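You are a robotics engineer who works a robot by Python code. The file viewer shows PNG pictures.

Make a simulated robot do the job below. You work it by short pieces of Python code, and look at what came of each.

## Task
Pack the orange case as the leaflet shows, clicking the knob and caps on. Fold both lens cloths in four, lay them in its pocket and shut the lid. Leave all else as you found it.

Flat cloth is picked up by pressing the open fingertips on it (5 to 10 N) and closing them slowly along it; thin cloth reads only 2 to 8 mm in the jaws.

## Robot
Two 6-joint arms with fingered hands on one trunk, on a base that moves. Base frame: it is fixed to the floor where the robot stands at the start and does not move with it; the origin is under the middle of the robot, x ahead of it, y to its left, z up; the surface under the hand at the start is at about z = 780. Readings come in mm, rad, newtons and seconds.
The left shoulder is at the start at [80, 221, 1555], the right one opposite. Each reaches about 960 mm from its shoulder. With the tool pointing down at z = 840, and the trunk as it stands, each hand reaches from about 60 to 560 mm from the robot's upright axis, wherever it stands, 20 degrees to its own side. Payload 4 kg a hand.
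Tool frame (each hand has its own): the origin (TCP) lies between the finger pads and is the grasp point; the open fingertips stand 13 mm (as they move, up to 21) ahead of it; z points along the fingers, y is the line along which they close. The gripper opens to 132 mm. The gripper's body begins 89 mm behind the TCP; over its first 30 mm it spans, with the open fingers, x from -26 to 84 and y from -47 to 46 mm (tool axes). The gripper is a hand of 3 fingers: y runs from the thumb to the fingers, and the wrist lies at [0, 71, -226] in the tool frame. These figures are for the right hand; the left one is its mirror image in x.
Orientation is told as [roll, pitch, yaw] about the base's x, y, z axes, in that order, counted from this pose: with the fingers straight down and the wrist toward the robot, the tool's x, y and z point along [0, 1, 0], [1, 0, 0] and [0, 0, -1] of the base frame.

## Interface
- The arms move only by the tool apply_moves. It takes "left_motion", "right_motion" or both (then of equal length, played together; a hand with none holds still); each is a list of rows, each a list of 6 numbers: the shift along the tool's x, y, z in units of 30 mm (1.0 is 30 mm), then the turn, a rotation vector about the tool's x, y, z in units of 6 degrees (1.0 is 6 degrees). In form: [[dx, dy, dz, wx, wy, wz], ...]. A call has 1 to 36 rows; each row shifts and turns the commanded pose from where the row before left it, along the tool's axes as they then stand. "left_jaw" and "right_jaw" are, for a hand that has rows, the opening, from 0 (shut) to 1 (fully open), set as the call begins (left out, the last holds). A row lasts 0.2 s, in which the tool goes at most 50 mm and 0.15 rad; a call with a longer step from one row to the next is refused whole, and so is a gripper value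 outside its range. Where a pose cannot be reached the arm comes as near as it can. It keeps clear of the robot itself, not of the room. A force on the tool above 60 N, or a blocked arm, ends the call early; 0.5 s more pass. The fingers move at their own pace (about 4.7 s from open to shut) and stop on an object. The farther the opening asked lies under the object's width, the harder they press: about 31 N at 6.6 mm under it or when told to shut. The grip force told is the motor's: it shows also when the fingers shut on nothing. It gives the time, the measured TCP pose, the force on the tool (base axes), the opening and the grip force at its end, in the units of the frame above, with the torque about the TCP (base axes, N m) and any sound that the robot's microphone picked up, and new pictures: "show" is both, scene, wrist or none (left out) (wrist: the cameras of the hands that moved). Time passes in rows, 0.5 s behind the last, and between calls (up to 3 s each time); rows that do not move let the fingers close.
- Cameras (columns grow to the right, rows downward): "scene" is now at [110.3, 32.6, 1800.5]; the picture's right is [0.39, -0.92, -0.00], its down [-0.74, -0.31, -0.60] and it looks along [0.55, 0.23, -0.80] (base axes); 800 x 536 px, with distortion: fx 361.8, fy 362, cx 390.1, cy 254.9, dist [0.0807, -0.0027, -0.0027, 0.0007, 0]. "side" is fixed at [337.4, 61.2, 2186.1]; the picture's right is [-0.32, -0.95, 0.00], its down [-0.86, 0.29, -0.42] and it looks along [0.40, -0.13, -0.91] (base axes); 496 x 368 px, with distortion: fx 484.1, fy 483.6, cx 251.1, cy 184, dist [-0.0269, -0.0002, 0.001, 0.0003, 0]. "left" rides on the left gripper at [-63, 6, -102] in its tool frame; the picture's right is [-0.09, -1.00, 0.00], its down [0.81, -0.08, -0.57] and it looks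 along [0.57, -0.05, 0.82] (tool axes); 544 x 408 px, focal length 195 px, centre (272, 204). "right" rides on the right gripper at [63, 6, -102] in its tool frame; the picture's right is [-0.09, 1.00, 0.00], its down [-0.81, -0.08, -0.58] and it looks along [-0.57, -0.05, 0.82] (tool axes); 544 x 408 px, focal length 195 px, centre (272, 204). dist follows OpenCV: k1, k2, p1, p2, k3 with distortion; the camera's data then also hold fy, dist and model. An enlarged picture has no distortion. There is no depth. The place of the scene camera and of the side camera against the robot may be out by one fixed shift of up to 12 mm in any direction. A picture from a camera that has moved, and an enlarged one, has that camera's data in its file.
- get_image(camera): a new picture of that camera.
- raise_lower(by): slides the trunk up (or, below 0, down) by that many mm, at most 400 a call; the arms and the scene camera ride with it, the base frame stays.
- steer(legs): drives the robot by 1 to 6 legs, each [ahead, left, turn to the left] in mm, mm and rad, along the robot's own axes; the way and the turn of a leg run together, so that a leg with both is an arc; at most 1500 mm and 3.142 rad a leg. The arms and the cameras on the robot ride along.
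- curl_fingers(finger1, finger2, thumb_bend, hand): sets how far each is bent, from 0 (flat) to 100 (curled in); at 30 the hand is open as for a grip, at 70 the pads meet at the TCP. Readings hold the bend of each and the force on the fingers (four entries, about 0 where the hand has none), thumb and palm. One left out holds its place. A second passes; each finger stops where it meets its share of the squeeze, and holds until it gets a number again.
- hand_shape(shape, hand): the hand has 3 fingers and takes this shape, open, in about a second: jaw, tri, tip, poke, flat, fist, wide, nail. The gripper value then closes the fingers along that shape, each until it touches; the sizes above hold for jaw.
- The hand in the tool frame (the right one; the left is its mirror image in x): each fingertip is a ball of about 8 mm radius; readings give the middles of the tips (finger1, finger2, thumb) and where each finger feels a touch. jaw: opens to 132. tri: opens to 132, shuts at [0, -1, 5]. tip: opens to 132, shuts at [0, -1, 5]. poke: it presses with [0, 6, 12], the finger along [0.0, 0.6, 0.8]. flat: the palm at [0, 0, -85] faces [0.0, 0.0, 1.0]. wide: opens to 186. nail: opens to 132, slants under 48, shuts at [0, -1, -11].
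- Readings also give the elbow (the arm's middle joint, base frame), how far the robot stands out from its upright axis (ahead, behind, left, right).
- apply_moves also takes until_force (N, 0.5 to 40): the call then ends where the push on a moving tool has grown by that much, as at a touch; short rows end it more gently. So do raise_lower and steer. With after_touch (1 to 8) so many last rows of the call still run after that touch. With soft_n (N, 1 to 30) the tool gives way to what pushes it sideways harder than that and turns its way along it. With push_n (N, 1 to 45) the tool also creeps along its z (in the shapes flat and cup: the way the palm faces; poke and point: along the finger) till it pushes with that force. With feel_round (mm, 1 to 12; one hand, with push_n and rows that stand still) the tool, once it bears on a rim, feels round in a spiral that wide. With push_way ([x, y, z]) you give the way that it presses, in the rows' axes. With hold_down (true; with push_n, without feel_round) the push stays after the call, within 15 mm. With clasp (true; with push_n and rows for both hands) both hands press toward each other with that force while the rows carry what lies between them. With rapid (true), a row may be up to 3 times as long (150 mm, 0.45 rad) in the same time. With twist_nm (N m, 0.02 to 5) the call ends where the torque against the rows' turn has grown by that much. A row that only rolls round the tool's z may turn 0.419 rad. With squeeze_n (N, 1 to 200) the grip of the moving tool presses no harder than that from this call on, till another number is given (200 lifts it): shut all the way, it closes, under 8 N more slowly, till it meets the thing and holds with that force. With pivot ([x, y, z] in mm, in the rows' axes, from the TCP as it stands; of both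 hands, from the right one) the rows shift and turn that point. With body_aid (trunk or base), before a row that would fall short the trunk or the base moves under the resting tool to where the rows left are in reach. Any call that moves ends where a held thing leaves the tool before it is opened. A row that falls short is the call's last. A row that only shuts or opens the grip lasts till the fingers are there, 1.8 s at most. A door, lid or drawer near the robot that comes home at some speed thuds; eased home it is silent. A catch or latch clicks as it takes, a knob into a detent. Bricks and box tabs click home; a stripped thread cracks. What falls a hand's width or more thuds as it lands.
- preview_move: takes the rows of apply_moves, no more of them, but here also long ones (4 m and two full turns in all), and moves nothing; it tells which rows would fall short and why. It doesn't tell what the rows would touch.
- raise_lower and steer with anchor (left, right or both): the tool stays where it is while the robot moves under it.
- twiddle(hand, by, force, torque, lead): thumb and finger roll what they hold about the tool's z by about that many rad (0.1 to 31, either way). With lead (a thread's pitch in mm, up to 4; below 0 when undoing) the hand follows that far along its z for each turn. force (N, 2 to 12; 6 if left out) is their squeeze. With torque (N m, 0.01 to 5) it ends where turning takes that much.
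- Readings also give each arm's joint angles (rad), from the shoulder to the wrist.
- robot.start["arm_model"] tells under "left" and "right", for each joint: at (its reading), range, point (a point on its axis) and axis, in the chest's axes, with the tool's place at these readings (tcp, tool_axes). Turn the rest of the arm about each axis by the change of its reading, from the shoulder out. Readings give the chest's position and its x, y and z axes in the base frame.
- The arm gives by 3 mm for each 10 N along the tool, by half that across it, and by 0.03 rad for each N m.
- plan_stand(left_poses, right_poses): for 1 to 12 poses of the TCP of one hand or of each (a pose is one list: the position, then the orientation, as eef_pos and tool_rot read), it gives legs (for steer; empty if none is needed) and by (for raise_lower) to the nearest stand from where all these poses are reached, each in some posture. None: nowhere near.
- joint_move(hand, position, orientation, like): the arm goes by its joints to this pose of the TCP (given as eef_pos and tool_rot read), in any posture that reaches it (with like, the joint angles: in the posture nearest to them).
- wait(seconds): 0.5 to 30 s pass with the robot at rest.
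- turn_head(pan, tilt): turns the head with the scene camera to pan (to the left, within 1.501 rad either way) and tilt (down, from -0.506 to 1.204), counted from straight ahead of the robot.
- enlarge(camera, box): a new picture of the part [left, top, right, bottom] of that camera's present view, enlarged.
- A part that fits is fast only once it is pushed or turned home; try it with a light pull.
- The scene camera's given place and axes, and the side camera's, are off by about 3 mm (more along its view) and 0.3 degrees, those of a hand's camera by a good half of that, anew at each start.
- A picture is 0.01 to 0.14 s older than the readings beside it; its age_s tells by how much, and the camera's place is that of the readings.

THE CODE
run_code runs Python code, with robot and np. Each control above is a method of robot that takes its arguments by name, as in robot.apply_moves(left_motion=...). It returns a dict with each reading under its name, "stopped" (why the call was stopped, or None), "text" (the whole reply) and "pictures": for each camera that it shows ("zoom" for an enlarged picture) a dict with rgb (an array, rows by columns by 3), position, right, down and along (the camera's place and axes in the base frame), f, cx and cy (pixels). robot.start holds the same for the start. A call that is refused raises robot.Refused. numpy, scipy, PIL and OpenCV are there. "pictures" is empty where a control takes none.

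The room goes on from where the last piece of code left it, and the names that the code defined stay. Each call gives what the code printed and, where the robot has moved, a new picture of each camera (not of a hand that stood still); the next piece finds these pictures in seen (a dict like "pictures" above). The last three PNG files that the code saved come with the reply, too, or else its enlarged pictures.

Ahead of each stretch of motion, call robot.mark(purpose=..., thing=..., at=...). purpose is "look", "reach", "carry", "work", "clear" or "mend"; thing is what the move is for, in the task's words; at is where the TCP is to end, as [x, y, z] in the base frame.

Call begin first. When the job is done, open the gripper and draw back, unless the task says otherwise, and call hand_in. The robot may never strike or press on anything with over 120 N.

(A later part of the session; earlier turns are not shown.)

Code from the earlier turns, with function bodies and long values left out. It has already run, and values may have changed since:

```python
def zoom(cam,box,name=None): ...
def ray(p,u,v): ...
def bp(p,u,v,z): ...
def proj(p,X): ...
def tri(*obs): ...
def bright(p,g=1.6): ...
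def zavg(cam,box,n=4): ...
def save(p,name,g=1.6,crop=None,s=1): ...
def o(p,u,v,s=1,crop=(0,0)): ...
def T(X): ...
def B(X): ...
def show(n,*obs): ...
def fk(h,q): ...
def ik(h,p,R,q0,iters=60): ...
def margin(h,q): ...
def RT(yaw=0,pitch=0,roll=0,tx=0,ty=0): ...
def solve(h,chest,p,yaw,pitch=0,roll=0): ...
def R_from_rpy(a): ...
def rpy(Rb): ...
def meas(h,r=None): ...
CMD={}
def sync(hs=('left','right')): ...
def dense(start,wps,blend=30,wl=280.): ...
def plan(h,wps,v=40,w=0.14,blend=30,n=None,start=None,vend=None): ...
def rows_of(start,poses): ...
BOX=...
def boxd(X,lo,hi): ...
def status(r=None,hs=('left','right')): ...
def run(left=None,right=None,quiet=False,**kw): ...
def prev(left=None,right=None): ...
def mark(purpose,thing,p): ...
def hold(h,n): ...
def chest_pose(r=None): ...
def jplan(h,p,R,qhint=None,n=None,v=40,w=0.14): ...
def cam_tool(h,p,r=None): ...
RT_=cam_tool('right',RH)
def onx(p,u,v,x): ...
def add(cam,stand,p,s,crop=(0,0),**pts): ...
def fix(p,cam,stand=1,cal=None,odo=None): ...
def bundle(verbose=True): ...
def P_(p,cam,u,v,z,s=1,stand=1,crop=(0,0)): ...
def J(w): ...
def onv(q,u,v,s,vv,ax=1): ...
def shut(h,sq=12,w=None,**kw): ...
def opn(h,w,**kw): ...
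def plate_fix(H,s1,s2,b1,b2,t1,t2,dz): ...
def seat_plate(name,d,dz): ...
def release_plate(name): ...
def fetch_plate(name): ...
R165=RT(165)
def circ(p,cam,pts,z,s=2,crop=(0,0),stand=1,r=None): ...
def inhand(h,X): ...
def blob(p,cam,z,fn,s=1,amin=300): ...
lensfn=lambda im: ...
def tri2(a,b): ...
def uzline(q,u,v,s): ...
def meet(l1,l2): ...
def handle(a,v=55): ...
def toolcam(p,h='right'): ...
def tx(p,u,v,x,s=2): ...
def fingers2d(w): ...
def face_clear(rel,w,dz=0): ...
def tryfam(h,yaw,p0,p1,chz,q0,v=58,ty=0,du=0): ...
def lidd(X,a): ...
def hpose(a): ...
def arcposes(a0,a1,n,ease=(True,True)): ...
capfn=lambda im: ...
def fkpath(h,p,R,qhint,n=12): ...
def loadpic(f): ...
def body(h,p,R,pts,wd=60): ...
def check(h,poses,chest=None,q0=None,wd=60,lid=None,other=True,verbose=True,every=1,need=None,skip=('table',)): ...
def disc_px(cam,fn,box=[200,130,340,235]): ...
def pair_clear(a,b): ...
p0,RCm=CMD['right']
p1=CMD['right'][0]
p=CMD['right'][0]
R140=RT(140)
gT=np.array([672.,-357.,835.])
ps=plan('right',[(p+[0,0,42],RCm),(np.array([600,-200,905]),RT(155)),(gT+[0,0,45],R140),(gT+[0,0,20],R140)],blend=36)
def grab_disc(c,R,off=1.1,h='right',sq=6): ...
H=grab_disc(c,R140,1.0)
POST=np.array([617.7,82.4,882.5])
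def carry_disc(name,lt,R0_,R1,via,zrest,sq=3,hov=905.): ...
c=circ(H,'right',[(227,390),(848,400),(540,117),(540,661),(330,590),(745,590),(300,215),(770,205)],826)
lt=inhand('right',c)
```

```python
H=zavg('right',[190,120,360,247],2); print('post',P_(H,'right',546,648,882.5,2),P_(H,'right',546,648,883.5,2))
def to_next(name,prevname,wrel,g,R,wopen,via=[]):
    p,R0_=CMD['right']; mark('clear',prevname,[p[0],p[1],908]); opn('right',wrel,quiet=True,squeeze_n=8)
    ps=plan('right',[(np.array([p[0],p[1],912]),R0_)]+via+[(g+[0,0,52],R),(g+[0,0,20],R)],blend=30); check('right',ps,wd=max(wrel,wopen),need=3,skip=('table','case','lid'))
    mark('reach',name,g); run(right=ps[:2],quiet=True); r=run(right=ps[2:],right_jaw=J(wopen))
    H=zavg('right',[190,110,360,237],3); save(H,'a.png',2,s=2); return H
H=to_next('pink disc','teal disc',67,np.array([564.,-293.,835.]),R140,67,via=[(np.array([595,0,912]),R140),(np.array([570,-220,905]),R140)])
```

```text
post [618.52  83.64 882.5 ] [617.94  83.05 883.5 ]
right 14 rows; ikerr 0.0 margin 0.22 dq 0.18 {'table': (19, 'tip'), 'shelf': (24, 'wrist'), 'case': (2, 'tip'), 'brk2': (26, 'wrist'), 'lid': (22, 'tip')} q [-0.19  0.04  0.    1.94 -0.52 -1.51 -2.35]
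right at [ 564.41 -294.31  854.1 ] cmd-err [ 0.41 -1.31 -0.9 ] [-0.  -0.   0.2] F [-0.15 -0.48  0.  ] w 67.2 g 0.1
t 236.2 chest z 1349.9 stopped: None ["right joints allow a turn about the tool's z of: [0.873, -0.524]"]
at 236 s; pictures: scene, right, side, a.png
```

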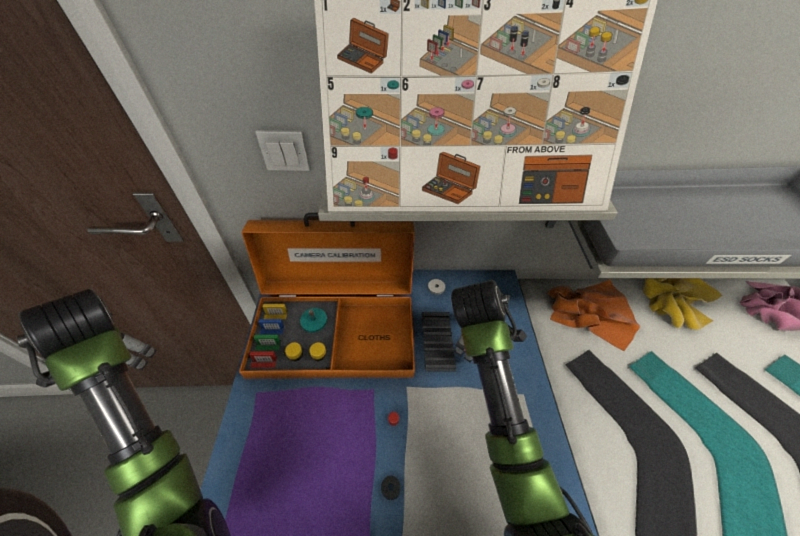

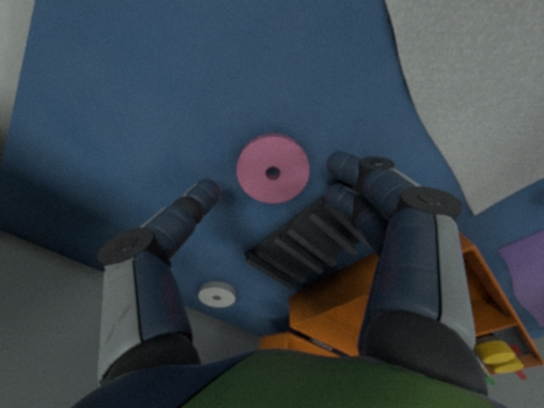

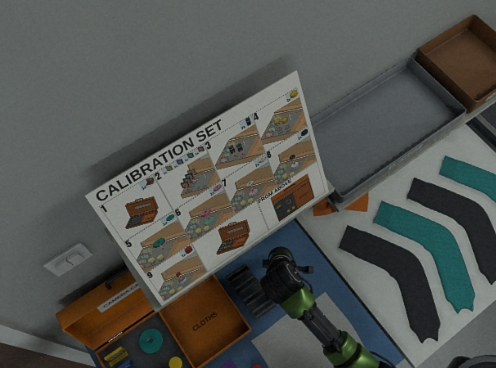

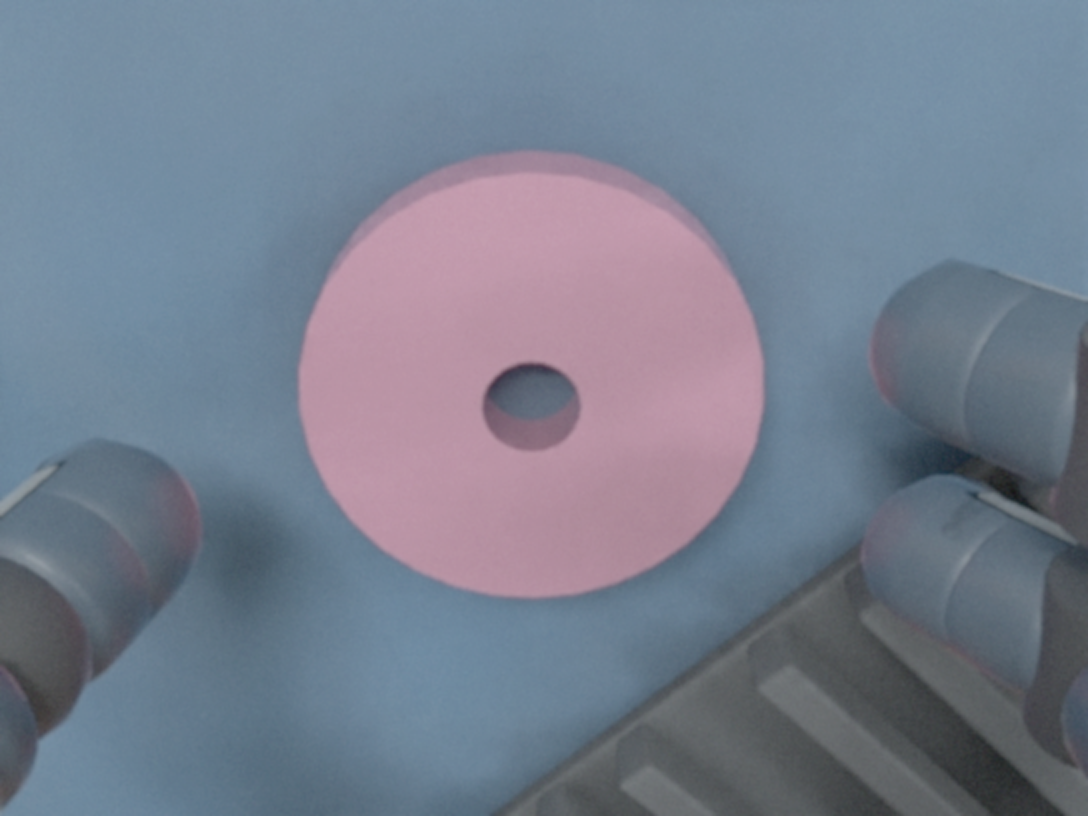

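```python
POST=np.array([617.9,82.9,882.5])
c=circ(H,'right',[(298,385),(765,385),(532,172),(532,598),(370,538),(700,533),(350,255),(715,258)],826.3)
R152=RT(152); H=grab_disc(c,R152,1.4)
```

```text
centre [ 564.1 -292.5] dia 52.92 res 0.23 z 826.3
right at [ 565.11 -293.06  834.4 ] cmd-err [ 0.33 -0.95  2.  ] [ 0.35 -0.19  0.01] F [0.64 0.74 1.4 ] w 67.2 g 0.1
t 238.3 chest z 1349.8 stopped: stopped in row 7 (right hand): the force on the tool changed by as much as was asked; the commanded pose now lies on the row's line, as far along as the tool got ["right joints allow a turn about the tool's z of: [1.047, -0.349]", "stopped in row 7 (right hand): the force on the tool changed by as much as was asked; the commanded pose now lies on the row's line, as far along as the tool got"]
right at [ 564.85 -292.88  834.3 ] cmd-err [-0.26  0.18 -0.1 ] [0.05 0.1  0.11] F [-0.37 -0.52  3.8 ] w 45.2 g 5.6
t 240.7 chest z 1349.9 stopped: None ["right joints allow a turn about the tool's z of: [1.047, -0.349]"]
[[9.7, 27.3, 9.3], [-9.3, 27.2, 9.8], [-0.5, -23.2, 6.1]] [3.3, 5.0, 0.1, 0.0, 5.5, 0.1] [[12.7, 30.4, 4.8], [-12.4, 32.6, 5.7], [-0.5, -30.0, 4.2]]
at 241 s; pictures: scene, right, side, a.png
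```

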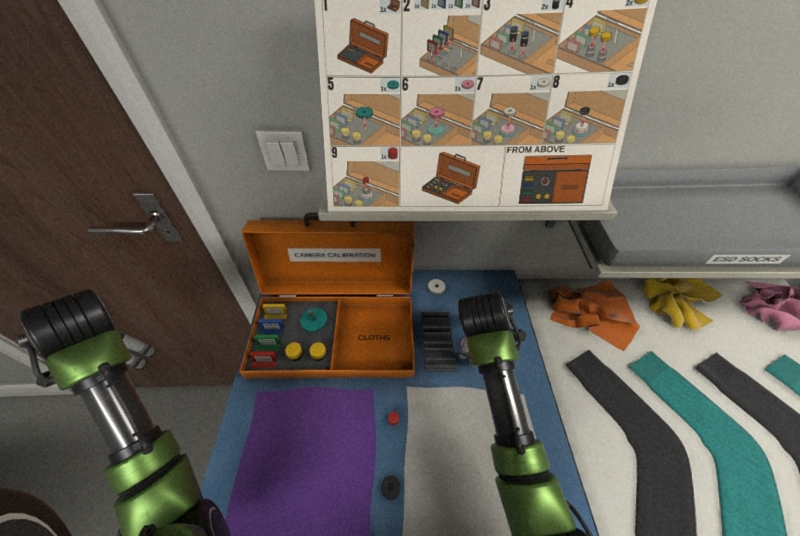

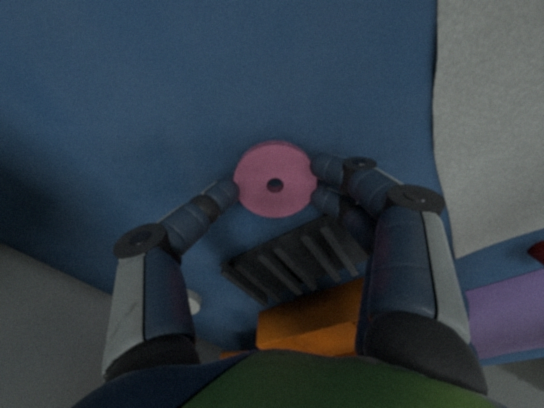

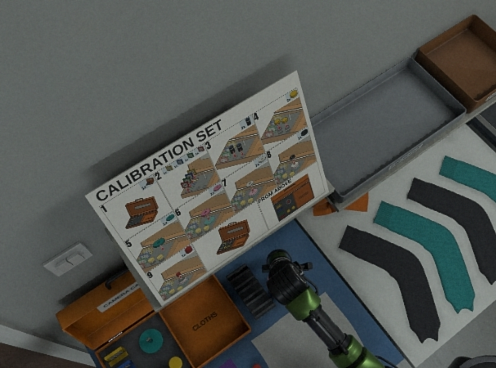

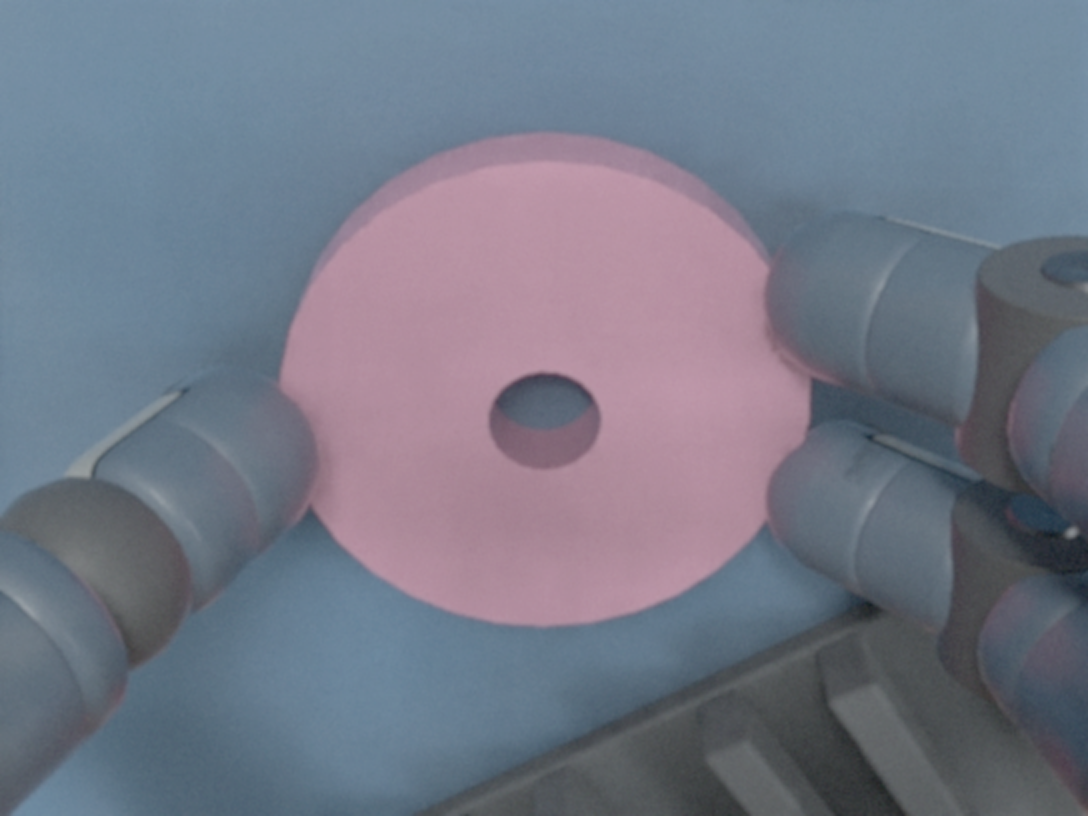

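```python
c=circ(H,'right',[(280,385),(811,400),(545,161),(545,627),(360,565),(730,562),(345,238),(745,238)],826); lt=inhand('right',c); lt[1]-=0.4; print(lt)
Hh=carry_disc('pink disc',lt,R152,R140,[(np.array([575,-215,908]),RT(148)),(np.array([600,10,912]),R140)],864.5)
```

```text
centre [ 562.61 -291.2 ] dia 53.56 res 0.19 z 826
[-0.37  2.34  8.31]
right 14 rows; ikerr 0.0 margin 0.24 dq 0.14 {'table': (16, 'tip'), 'shelf': (22, 'wrist'), 'case': (35, 'tip'), 'brk2': (24, 'wrist')} q [-0.8   0.73  0.    1.05 -0.7  -1.69 -1.76]
right at [620.1   82.26 903.8 ] cmd-err [ 0.65  1.16 -3.7 ] [-0.29  0.1  -0.03] F [ 0.23 -0.28  0.  ] w 44.4 g 2.9
t 243.9 chest z 1349.9 stopped: None ["right joints allow a turn about the tool's z of: [1.047, -1.222]"]
[[8.6, 26.1, 6.7], [-11.2, 26.1, 6.5], [-0.9, -23.7, 7.8]] [1.6, 1.5, 0.0, 0.0, 3.1, 0.0]
right at [619.79  80.9  864.2 ] cmd-err [ 0.99  0.94 -0.  ] [-0.21  0.02 -0.03] F [-0.37 -0.2   1.8 ] w 44.8 g 2.4
t 246.7 chest z 1349.8 stopped: stopped in row 11 (right hand): the force on the tool changed by as much as was asked; the commanded pose now lies on the row's line, as far along as the tool got ["right joints allow a turn about the tool's z of: [0.698, -1.222]", "stopped in row 11 (right hand): the force on the tool changed by as much as was asked; the commanded pose now lies on the row's line, as far along as the tool got"]
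[[7.7, 26.3, 5.4], [-9.9, 25.9, 5.8], [-0.6, -24.0, 7.7]] [1.8, 1.8, 0.0, 0.1, 3.5, 0.0]
at 247 s; pictures: scene, right, side, a.png, b.png
```

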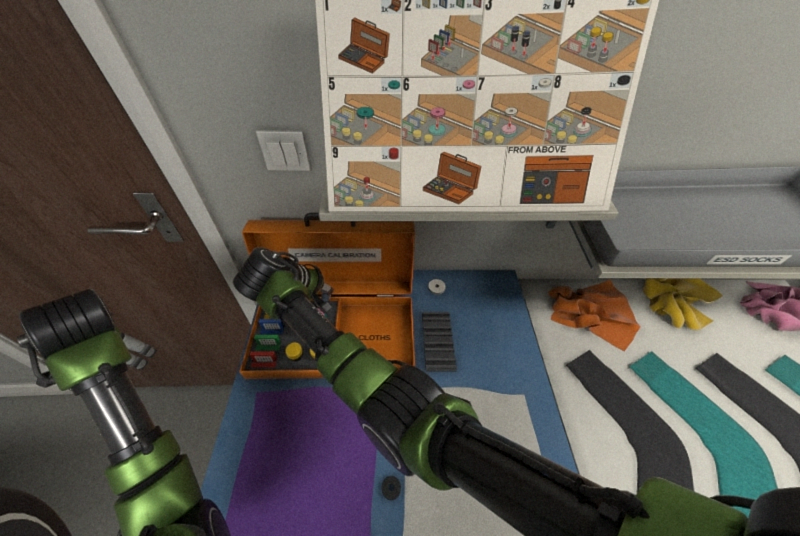

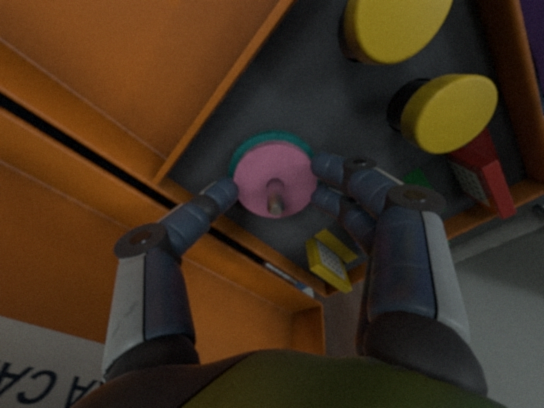

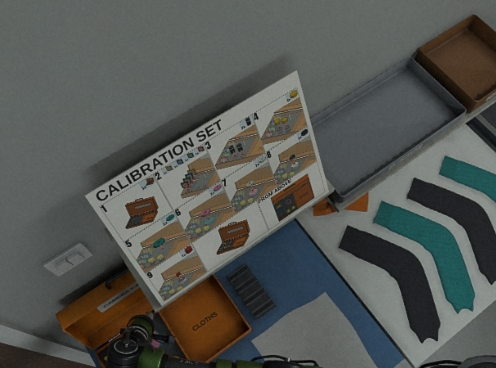

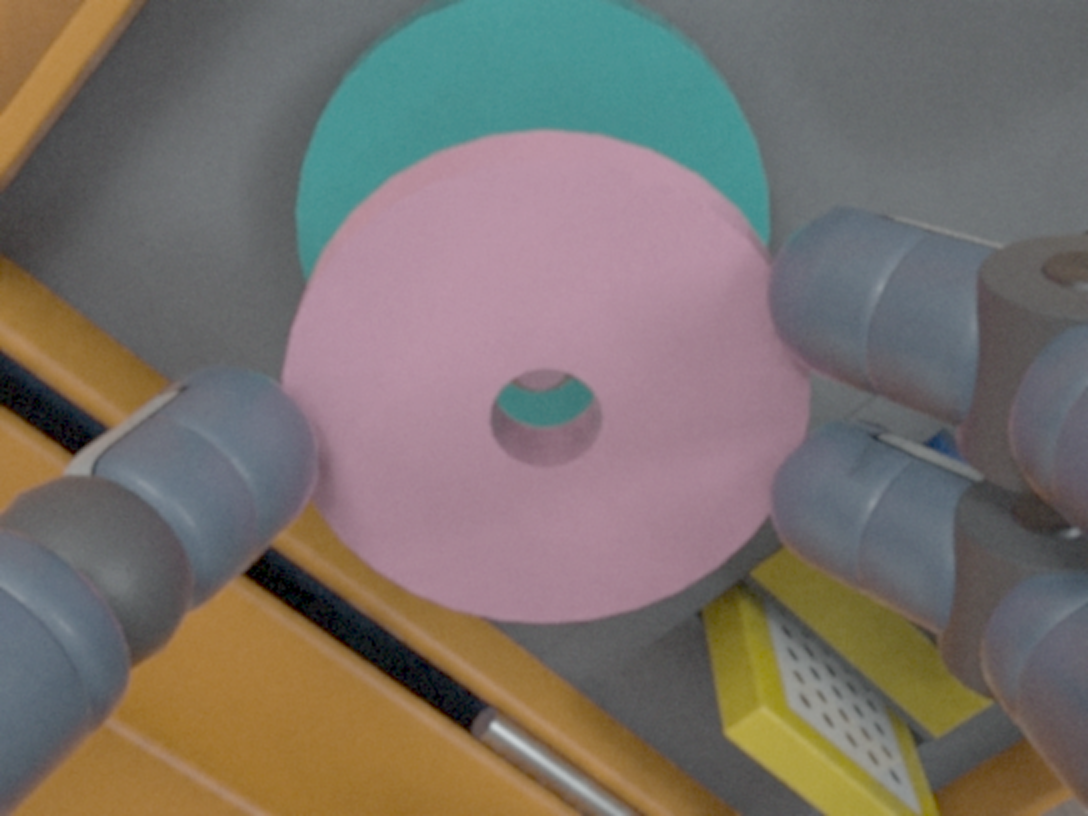

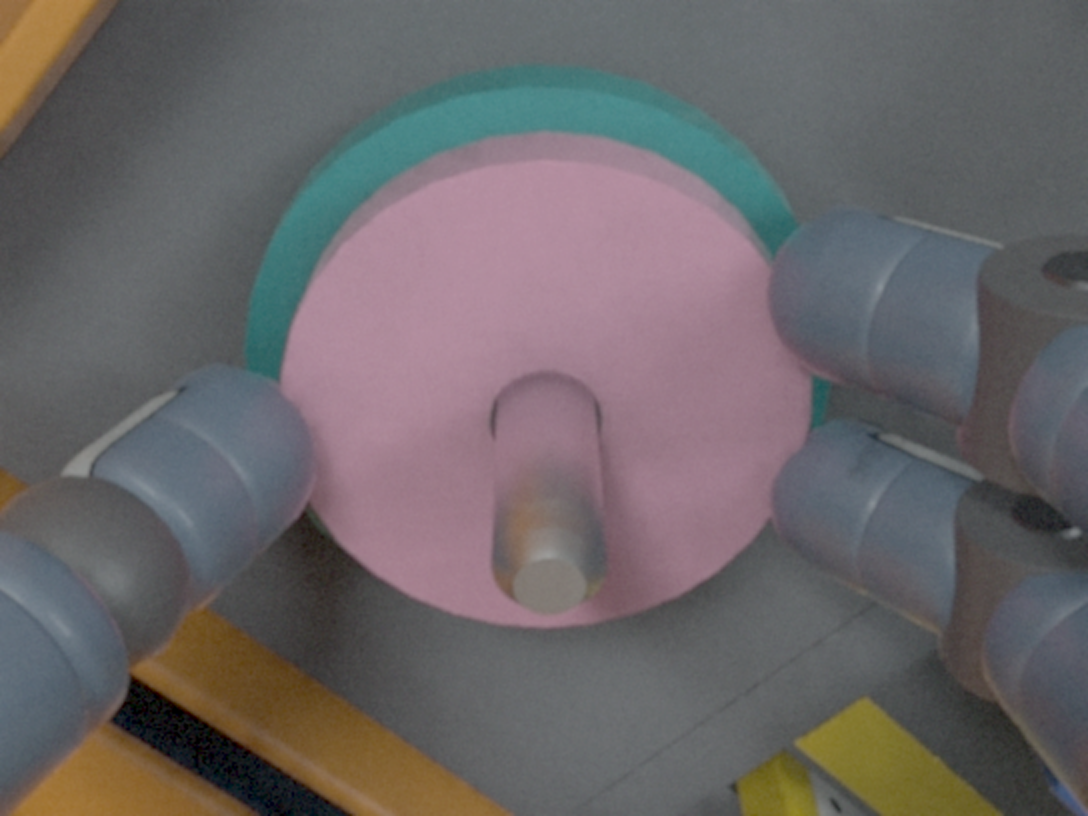

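```python
print('thumb knuckle',onx(RT_,140,242,10),onx(RT_,113,253,10))
gW=np.array([733.,-221.7,835.])
for yw in(145,152,158,165): print(yw,end=' '); check('right',[(gW,RT(yw)),(gW+[0,0,25],RT(yw))],q0=[-0.25,0.6,0,1.2,-0.4,-1.3,-2.4],wd=54)
```

```text
thumb knuckle [ 10.   -52.14 -46.24] [ 10.   -60.07 -51.29]
145 right 2 rows; ikerr 0.0 margin 0.67 dq 0.15 {'wall': (9, 'finger'), 'table': (0, 'tip'), 'case': (28, 'finger'), 'lid': (-4, 'wrist')} q [-0.25  0.51  0.    1.29 -0.52 -1.34 -2.28]
152 right 2 rows; ikerr 0.0 margin 0.6 dq 0.11 {'wall': (6, 'finger'), 'table': (0, 'tip'), 'case': (29, 'finger'), 'lid': (4, 'wrist')} q [-0.24  0.49  0.    1.32 -0.46 -1.29 -2.41]
158 right 2 rows; ikerr 0.0 margin 0.49 dq 0.13 {'wall': (3, 'finger'), 'table': (0, 'tip'), 'case': (32, 'finger'), 'lid': (10, 'wrist')} q [-0.23  0.48  0.    1.35 -0.4  -1.25 -2.52]
165 right 2 rows; ikerr 0.0 margin 0.35 dq 0.23 {'wall': (1, 'finger'), 'table': (0, 'tip'), 'case': (36, 'finger'), 'lid': (18, 'wrist')} q [-0.21  0.47  0.    1.37 -0.32 -1.21 -2.65]
at 247 s; pictures: none, as the robot has not moved
```

```python
BOX['wall']=([804,-3000,0],[900,3000,3000])
H=to_next('white disc','pink disc',57,gW-[2,0,0],R165,54,via=[(np.array([595,0,912]),RT(148)),(np.array([610,-215,900]),R165)])
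```

```text
right 14 rows; ikerr 0.0 margin 0.29 dq 0.2 {'wall': (6, 'finger'), 'table': (20, 'tip'), 'shelf': (25, 'wrist'), 'case': (10, 'tip'), 'brk2': (29, 'wrist'), 'lid': (21, 'adapter')} q [-0.21  0.46  0.    1.36 -0.32 -1.2  -2.64]
right at [ 730.21 -222.3   855.4 ] cmd-err [-0.79 -0.6   0.4 ] [-0.11  0.03  0.02] F [-1.15 -0.7   0.5 ] w 54.4 g 0.1
t 251.6 chest z 1349.9 stopped: None ["right joints allow a turn about the tool's z of: [1.92, -0.175]"]
at 252 s; pictures: scene, right, side, a.png
```

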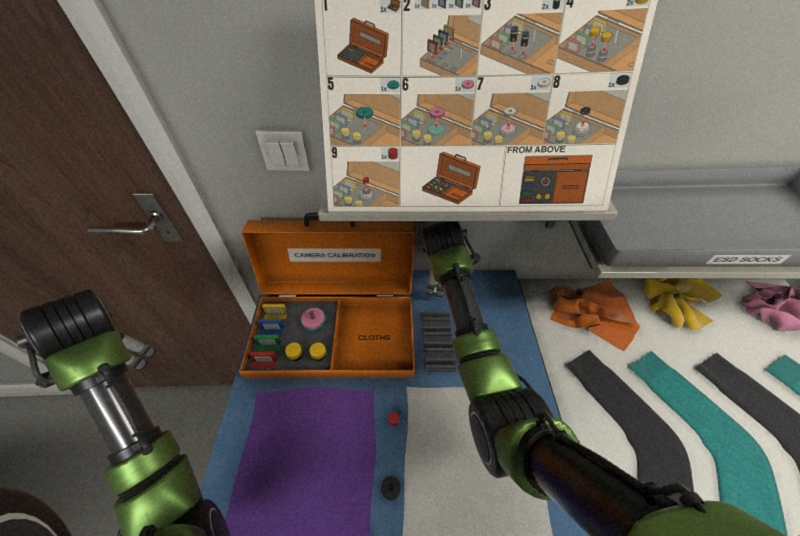

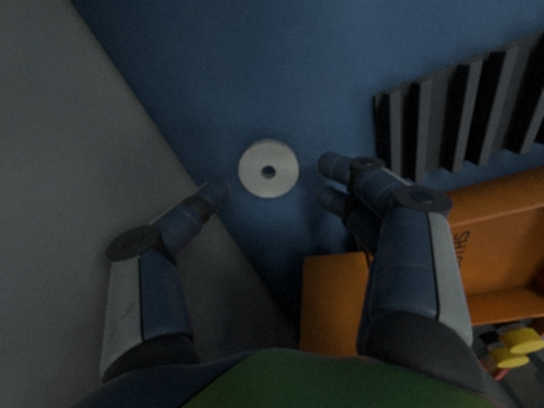

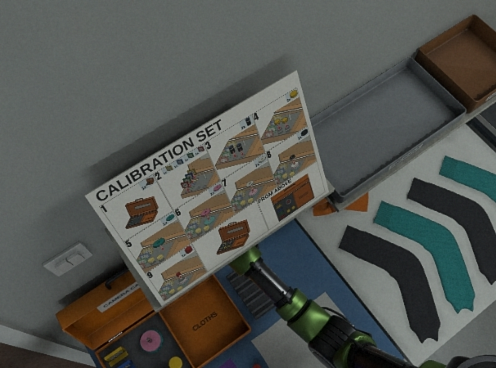

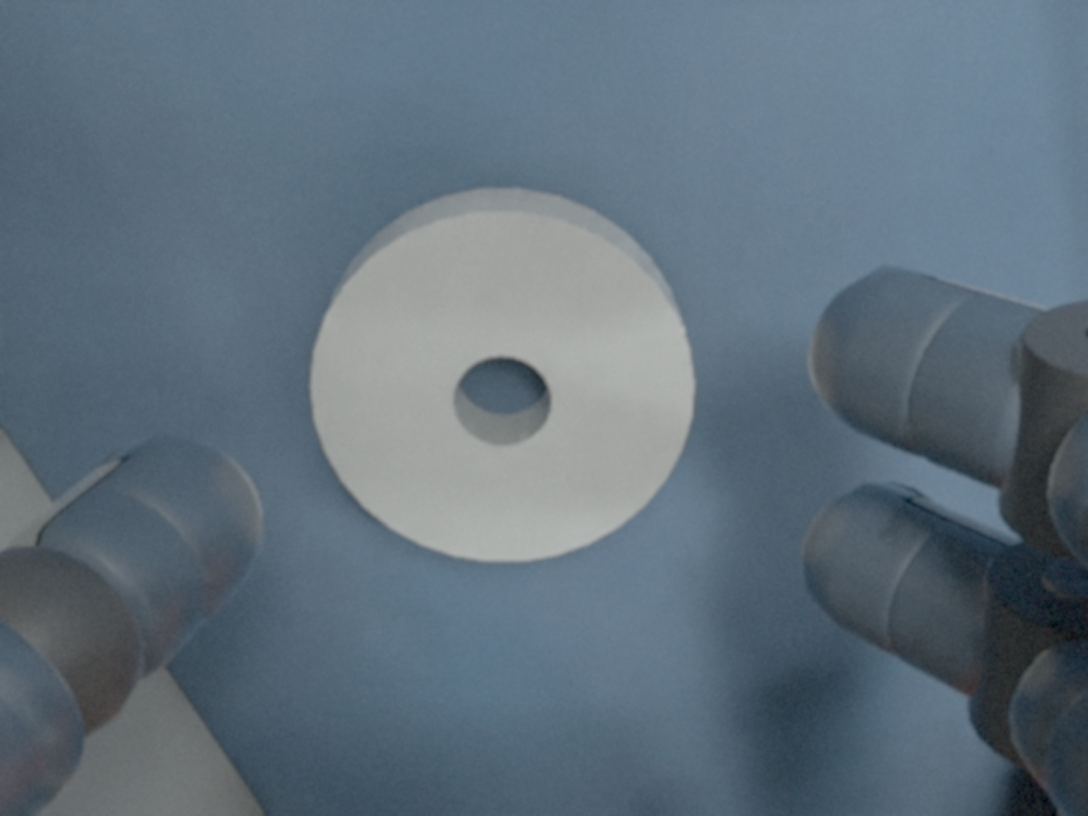

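```python
c=circ(H,'right',[(310,385),(695,388),(500,211),(502,563),(370,515),(640,510),(355,272),(652,275)],826.3)
H=grab_disc(c,R165,1.4)
```

```text
centre [ 732.24 -222.04] dia 44.22 res 0.15 z 826.3
right at [ 731.01 -222.44  849.8 ] cmd-err [-3.29 -0.35 18.7 ] [-0.06 -0.22 -0.09] F [-2.77 -0.52 -1.7 ] w 52.8 g 0.0
t 252.8 chest z 1349.8 stopped: stopped in row 4 (right hand): the force on the tool changed by as much as was asked; the commanded pose now lies on the row's line, as far along as the tool got ["right joints allow a turn about the tool's z of: [2.269, -0.175]", "stopped in row 4 (right hand): the force on the tool changed by as much as was asked; the commanded pose now lies on the row's line, as far along as the tool got"]
right at [ 732.69 -222.74  845.4 ] cmd-err [ 1.68 -0.3  -4.4 ] [-0.05  0.25  0.11] F [ 0.7  -0.11  0.3 ] w 0.0 g 2.9
t 255.9 chest z 1349.9 stopped: None ["right joints allow a turn about the tool's z of: [2.094, -0.175]"]
None [0.0, 0.0, 0.0, 0.0, 0.0, 0.0] [[11.7, 4.5, 5.3], [-11.7, 4.8, 4.6], [0.1, -3.4, 3.5]]
at 256 s; pictures: scene, right, side, a.png
```

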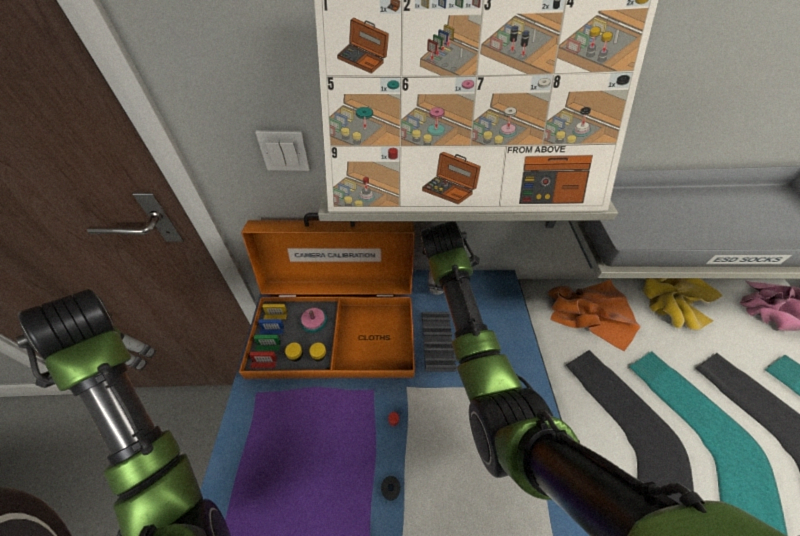

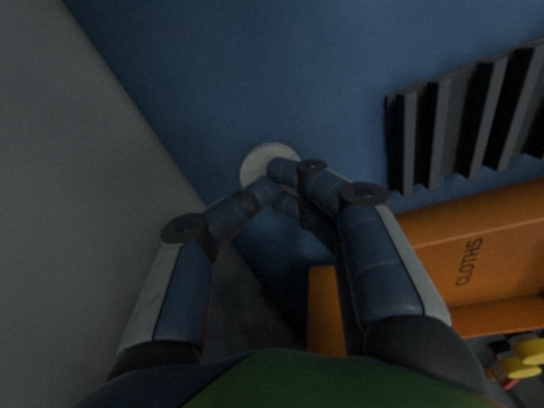

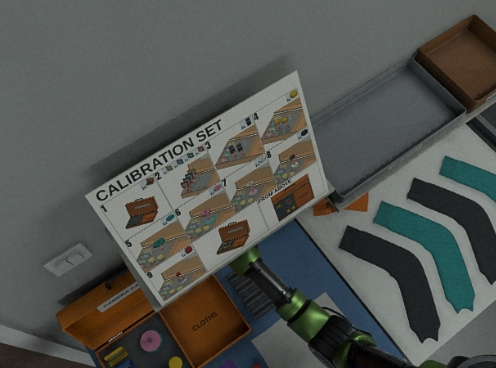

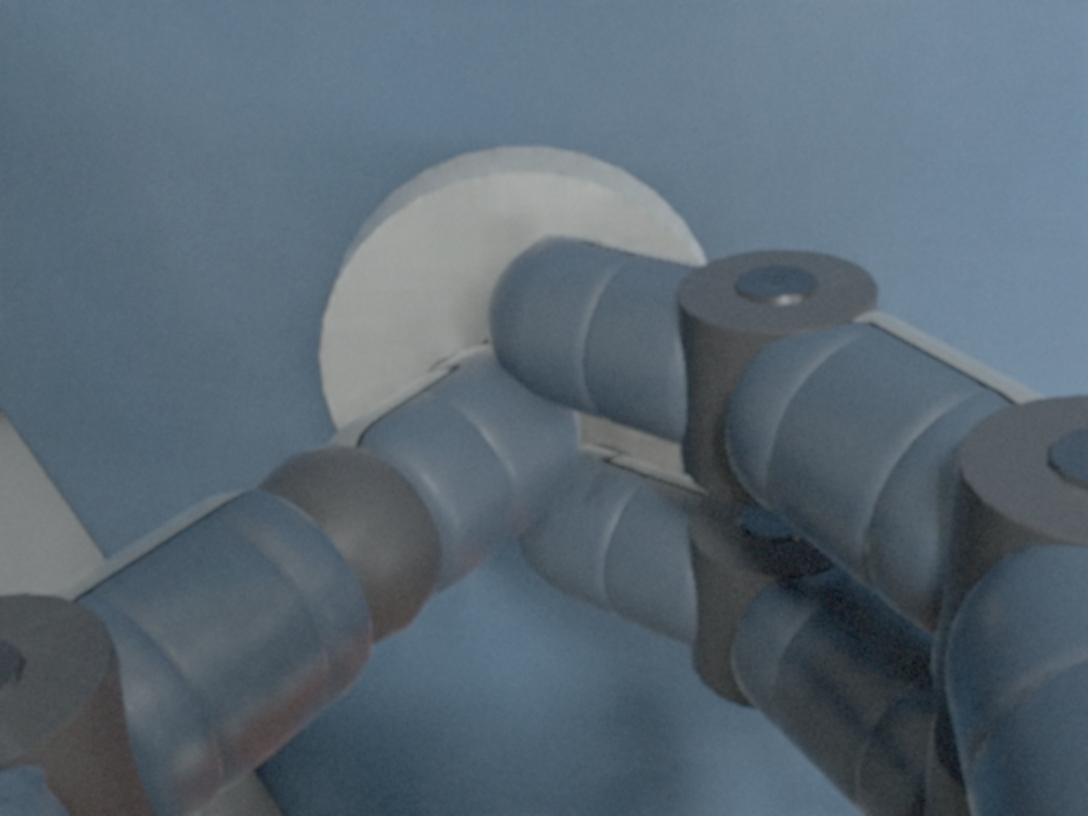

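```python
BOX['wall']=([797,-3000,0],[900,3000,3000])
def grab_disc(c,R,off=1.1,h='right',sq=6):
    p,_=meas(h); e=p-CMD[h][0]
    g=np.r_[c[:2],831.5]-R@[-0.3,off,0]
    r=run(**{h:plan(h,[(g-e+[0,0,11],R),(g-e,R)],v=5,blend=0)},until_force=3)
    assert meas(h)[0][2]<836.2,'stopped high'
    r=run(**{h:hold(h,5)},**{h+'_jaw':0.0},squeeze_n=sq,push_n=4)
    print(r.get(h+'_touch'),r[h+'_finger forces'],r[h+'_fingertips'])
    H=zavg(h,[190,120,360,247],3); save(H,'a.png',2,s=2); return H
R156=RT(156); g=np.r_[c[:2],849.]-R156@[-0.3,0.0,0]; mark('mend','white disc',g-[0,0,14])
r=run(right=[(CMD['right'][0]+(g-CMD['right'][0])*s,RT(165-9*s)) for s in np.linspace(0,1,9)[1:]],right_jaw=J(43.5),squeeze_n=8)
print(r['right_finger forces'])
H=zavg('right',[190,120,360,247],3); save(H,'a.png',2,s=2)
Z=zavg('scene',[385,205,485,280],2); save(Z,'b.png',2)
```

```text
right at [ 732.28 -221.68  849.  ] cmd-err [0.17 0.64 0.  ] [-0.25 -0.14  0.19] F [ 0.23 -0.28  0.  ] w 44.0 g 0.0
t 257.8 chest z 1349.9 stopped: None ["right joints allow a turn about the tool's z of: [2.094, -0.349]"]
[0.1, 0.1, 0.0, 0.0, 0.1, 0.0]
at 258 s; pictures: scene, right, side, a.png, b.png
```

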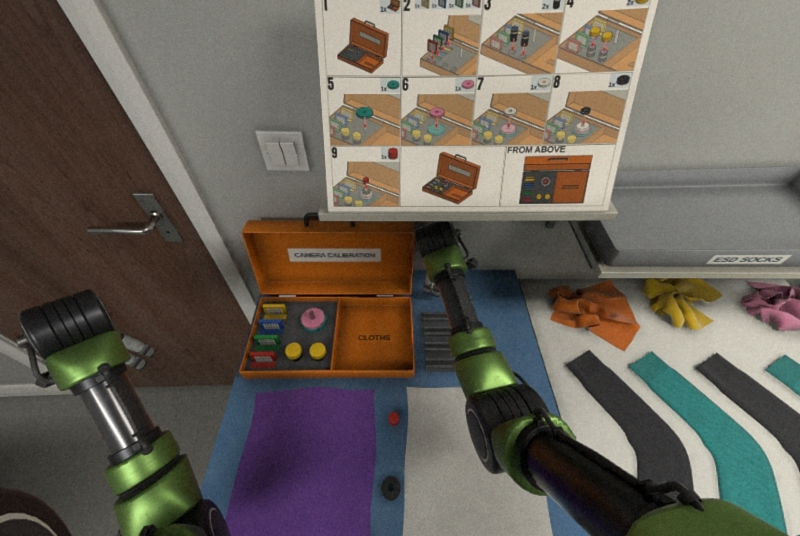

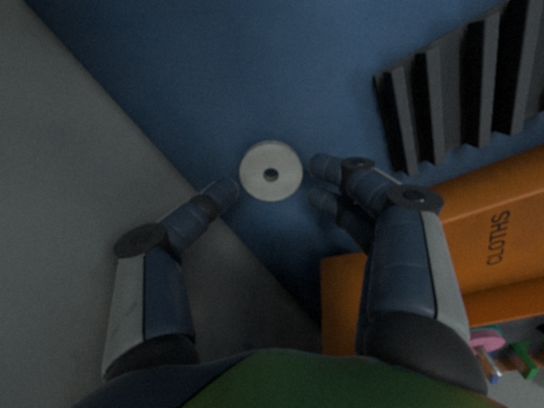

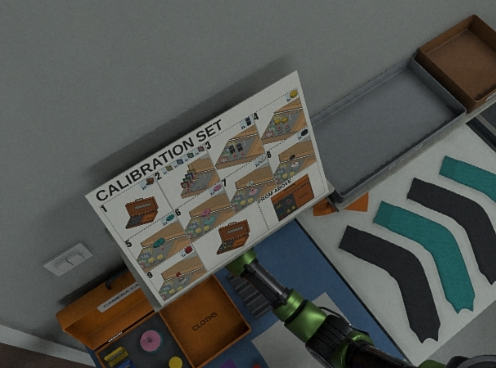

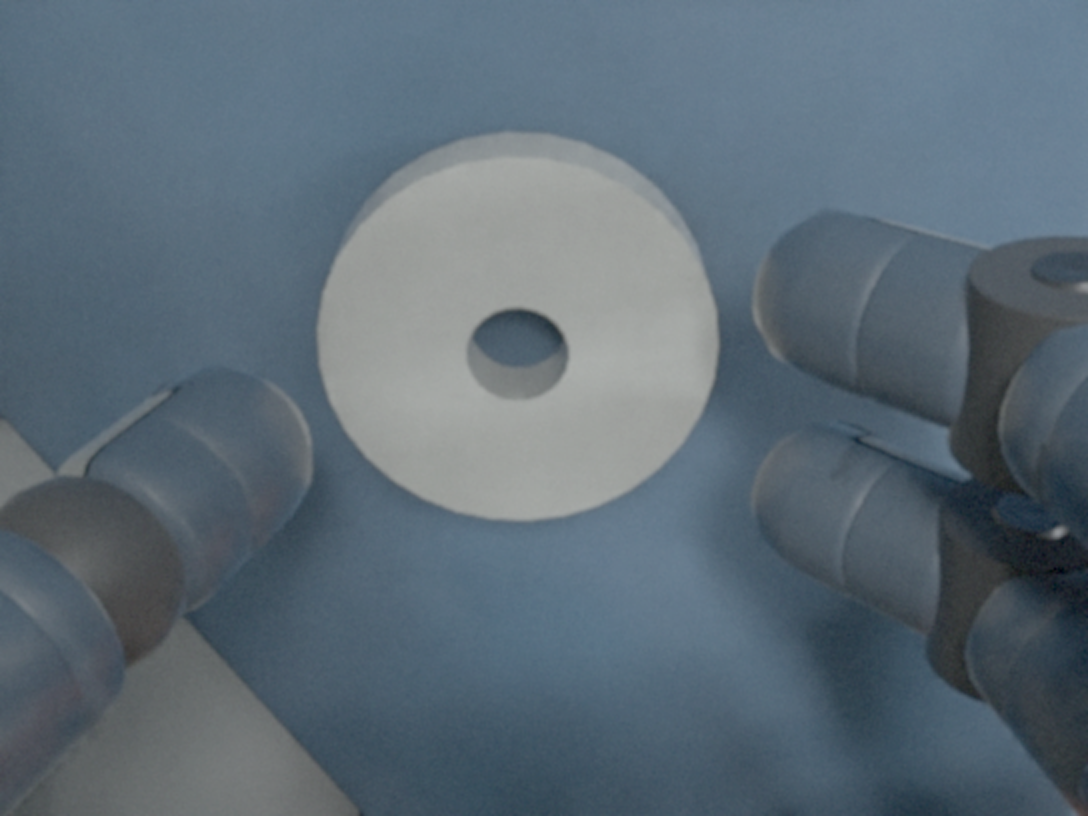

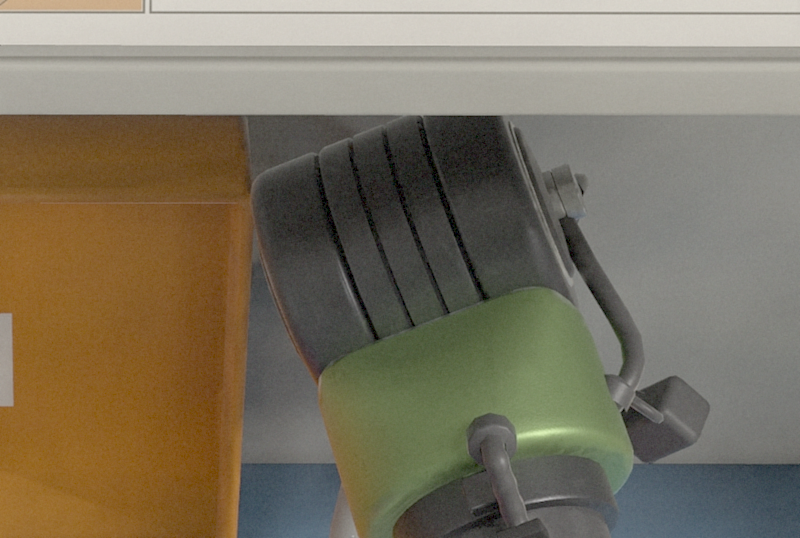

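```python
import inspect
status()
print(c, BOX)
```

```text
left at [500.62 400.34 930.4 ] cmd-err [0.62 0.34 0.4 ] [-0.02  0.02 -0.06] F [ 0.8  -0.45 -1.6 ] w 38.8 g 0.1
right at [ 732.28 -221.68  849.  ] cmd-err [0.17 0.64 0.  ] [-0.25 -0.14  0.19] F [ 0.23 -0.28  0.  ] w 44.0 g 0.0
t 257.8 chest z 1349.9 stopped: None ["right joints allow a turn about the tool's z of: [2.094, -0.349]"]
[ 732.24 -222.04  826.3 ] {'wall': ([797, -3000, 0], [900, 3000, 3000]), 'table': ([200, -442, 790], [796, 240, 819.5]), 'shelf': ([579, -448, 1203], [800, 15, 1226]), 'leaflet': ([590, -435, 1226], [800, 0, 1290]), 'leaflet2': ([635, -435, 1300], [800, 0, 1500]), 'trayshelf': ([572, -1300, 1065], [800, -455, 1160]), 'bracket': ([770, -470, 1000], [800, -440, 1100]), 'case': ([488, -152, 819.5], [677, 218, 857]), 'switch': ([788, 66, 1145], [805, 160, 1235]), 'doorhandle': ([730, 320, 1020], [800, 480, 1090]), 'doorframe': ([778, 240, 0], [800, 330, 2100]), 'brk1': ([786, -9, 1104], [805, 9, 1206]), 'brk2': ([600, -9, 1188], [805, 9, 1206])}
at 258 s; pictures: none, as the robot has not moved
```

```python
mark('reach','white disc',[c[0],c[1],834])
H=grab_disc(c,R156,0.0)
```

```text
right at [ 731.44 -223.41  834.4 ] cmd-err [-0.5  -0.45  2.9 ] [-0.25 -0.14  0.19] F [ 0.04 -0.22  0.3 ] w 44.8 g 0.1
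t 259.6 chest z 1349.8 stopped: stopped in row 6 (right hand): the force on the tool changed by as much as was asked; the commanded pose now lies on the row's line, as far along as the tool got ["right joints allow a turn about the tool's z of: [1.92, -0.349]", "stopped in row 6 (right hand): the force on the tool changed by as much as was asked; the commanded pose now lies on the row's line, as far along as the tool got"]
right at [ 731.43 -222.78  834.1 ] cmd-err [-0.02  0.63 -0.3 ] [0. 0. 0.] F [-0.65 -0.43  3.6 ] w 36.8 g 5.8
t 261.6 chest z 1349.9 stopped: None ["right joints allow a turn about the tool's z of: [1.92, -0.349]"]
[[8.4, 22.0, 7.7], [-9.3, 21.1, 6.9], [1.4, -19.9, 6.0]] [4.3, 3.5, 0.0, 0.1, 5.8, 0.1] [[11.5, 26.0, 5.8], [-12.5, 26.0, 5.2], [0.4, -27.1, 4.0]]
at 262 s; pictures: scene, right, side, a.png
```

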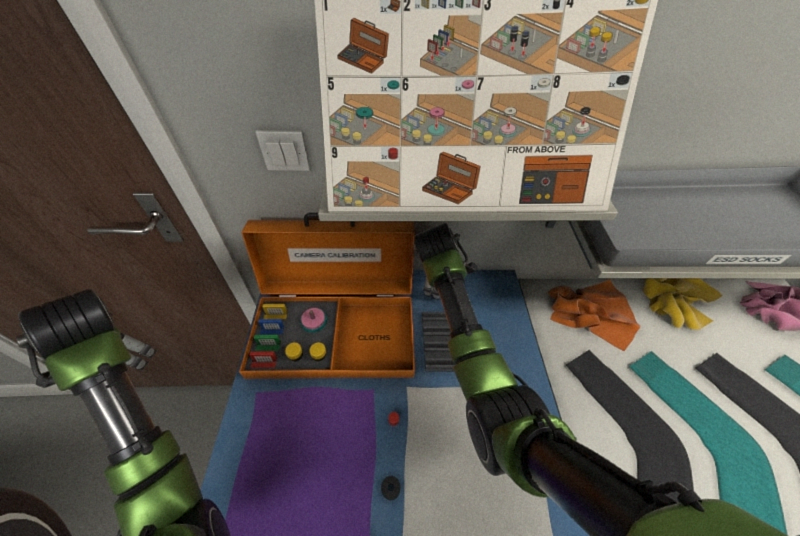

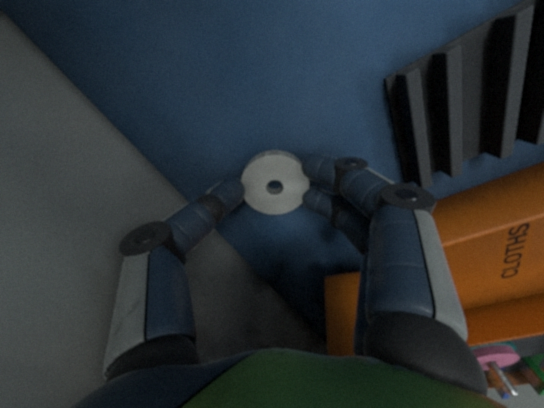

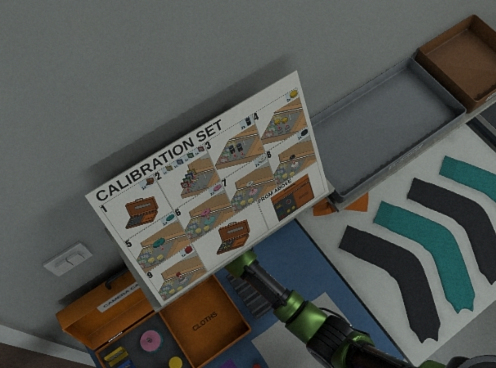

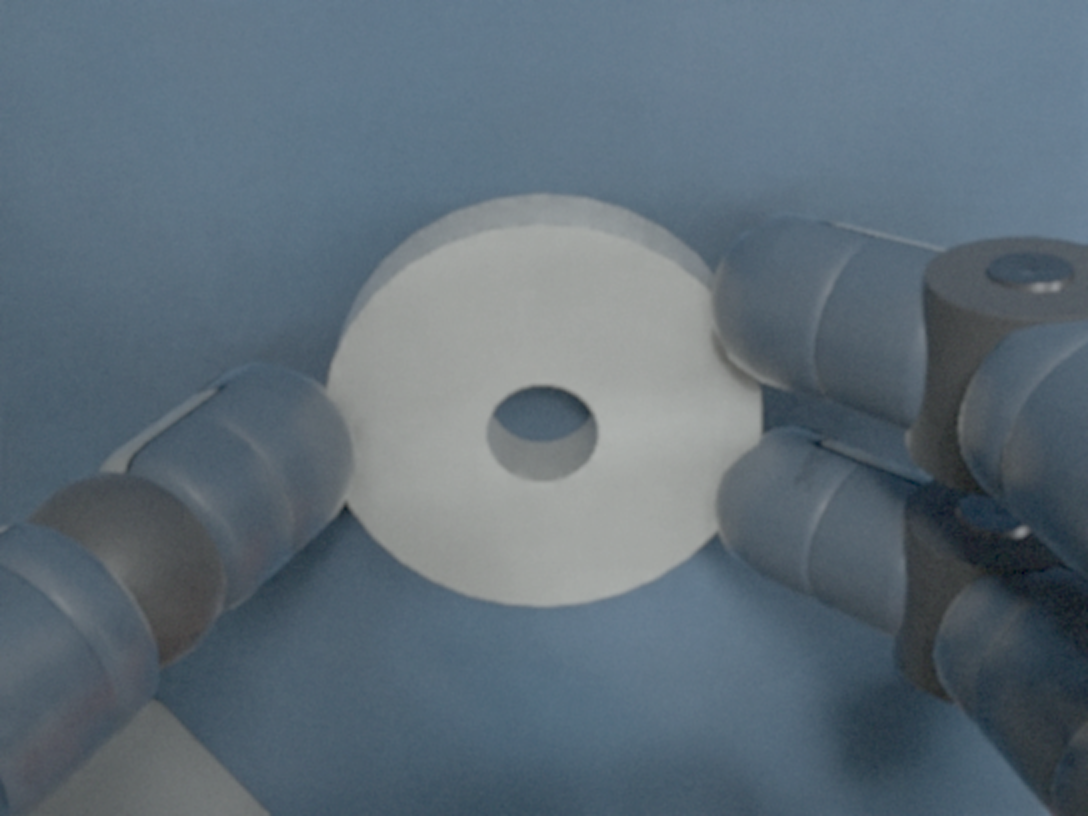

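```python
cc=circ(H,'right',[(540,226),(440,247),(365,315),(640,244),(762,420),(660,570),(545,605),(440,585),(380,545)],826.5)
ch=circ(H,'right',[(542,385),(488,432),(598,432),(542,481),(503,398),(582,398),(503,466),(582,466)],826.5)
lt=inhand('right',(cc+ch)/2); print(lt)
g=CMD['right'][0]; e=np.array([0,0,-2.5])
tgt=np.array([POST[0],POST[1],905])-R140@[lt[0],lt[1],0]
wps=[(g+[0,0,14],R156),(g+[-25,0,50],R156),(np.array([610,-215,905.]),RT(156)),(np.array([595,-100,912.]),RT(148)),(np.array([600,10,913.]),R140),(tgt-e+[0,0,6],R140),(tgt-e,R140)]
ps=plan('right',wps,blend=36,v=36); check('right',ps,wd=38)
for i in range(0,len(ps),2): print(i,ps[i][0]); check('right',ps[i:i+1],wd=38)
```

```text
centre [ 729.83 -220.59] dia 43.77 res 0.49 z 826.5
centre [ 729.76 -220.61] dia 11.2 res 0.1 z 826.5
[-1.36  2.4   7.59]
right 15 rows; ikerr 0.0 margin 0.24 dq 0.14 {'wall': (10, 'finger'), 'table': (15, 'tip'), 'shelf': (20, 'wrist'), 'case': (35, 'tip'), 'brk2': (23, 'wrist'), 'lid': (18, 'wrist')} q [-0.8   0.73  0.    1.06 -0.7  -1.69 -1.77]
0 [ 727.84 -222.78  850.09]
right 1 rows; ikerr 0.0 margin 0.53 dq 0.04 {'wall': (10, 'finger'), 'table': (15, 'tip'), 'case': (38, 'finger'), 'lid': (18, 'wrist')} q [-0.23  0.47  0.    1.34 -0.42 -1.25 -2.47]
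2 [ 679.61 -220.61  889.91]
right 1 rows; ikerr 0.0 margin 0.48 dq 0.31 {'shelf': (33, 'wrist')} q [-0.26  0.37  0.    1.62 -0.42 -1.42 -2.52]
4 [ 615.93 -212.49  903.81]
right 1 rows; ikerr 0.0 margin 0.47 dq 0.55 {'shelf': (24, 'wrist')} q [-0.31  0.23  0.    1.85 -0.45 -1.53 -2.52]
6 [ 601.47 -149.63  908.98]
right 1 rows; ikerr 0.0 margin 0.38 dq 0.51 {'shelf': (24, 'wrist'), 'case': (36, 'tip')} q [-0.46  0.27  0.    1.81 -0.56 -1.63 -2.34]
8 [595.74 -83.95 912.14]
right 1 rows; ikerr 0.0 margin 0.3 dq 0.5 {'shelf': (23, 'wrist'), 'case': (39, 'tip'), 'brk2': (34, 'wrist')} q [-0.6   0.36  0.    1.7  -0.64 -1.71 -2.17]
10 [598.73 -17.91 912.75]
right 1 rows; ikerr 0.0 margin 0.25 dq 0.55 {'shelf': (20, 'wrist'), 'brk2': (23, 'wrist')} q [-0.7   0.48  0.    1.5  -0.69 -1.76 -1.99]
12 [609.93  47.   913.26]
right 1 rows; ikerr 0.0 margin 0.26 dq 0.61 {} q [-0.77  0.63  0.    1.25 -0.71 -1.74 -1.85]
14 [618.87  80.31 907.5 ]
right 1 rows; ikerr 0.0 margin 0.31 dq 0.69 {'case': (35, 'tip')} q [-0.8   0.73  0.    1.06 -0.7  -1.69 -1.77]
at 262 s; pictures: none, as the robot has not moved
```

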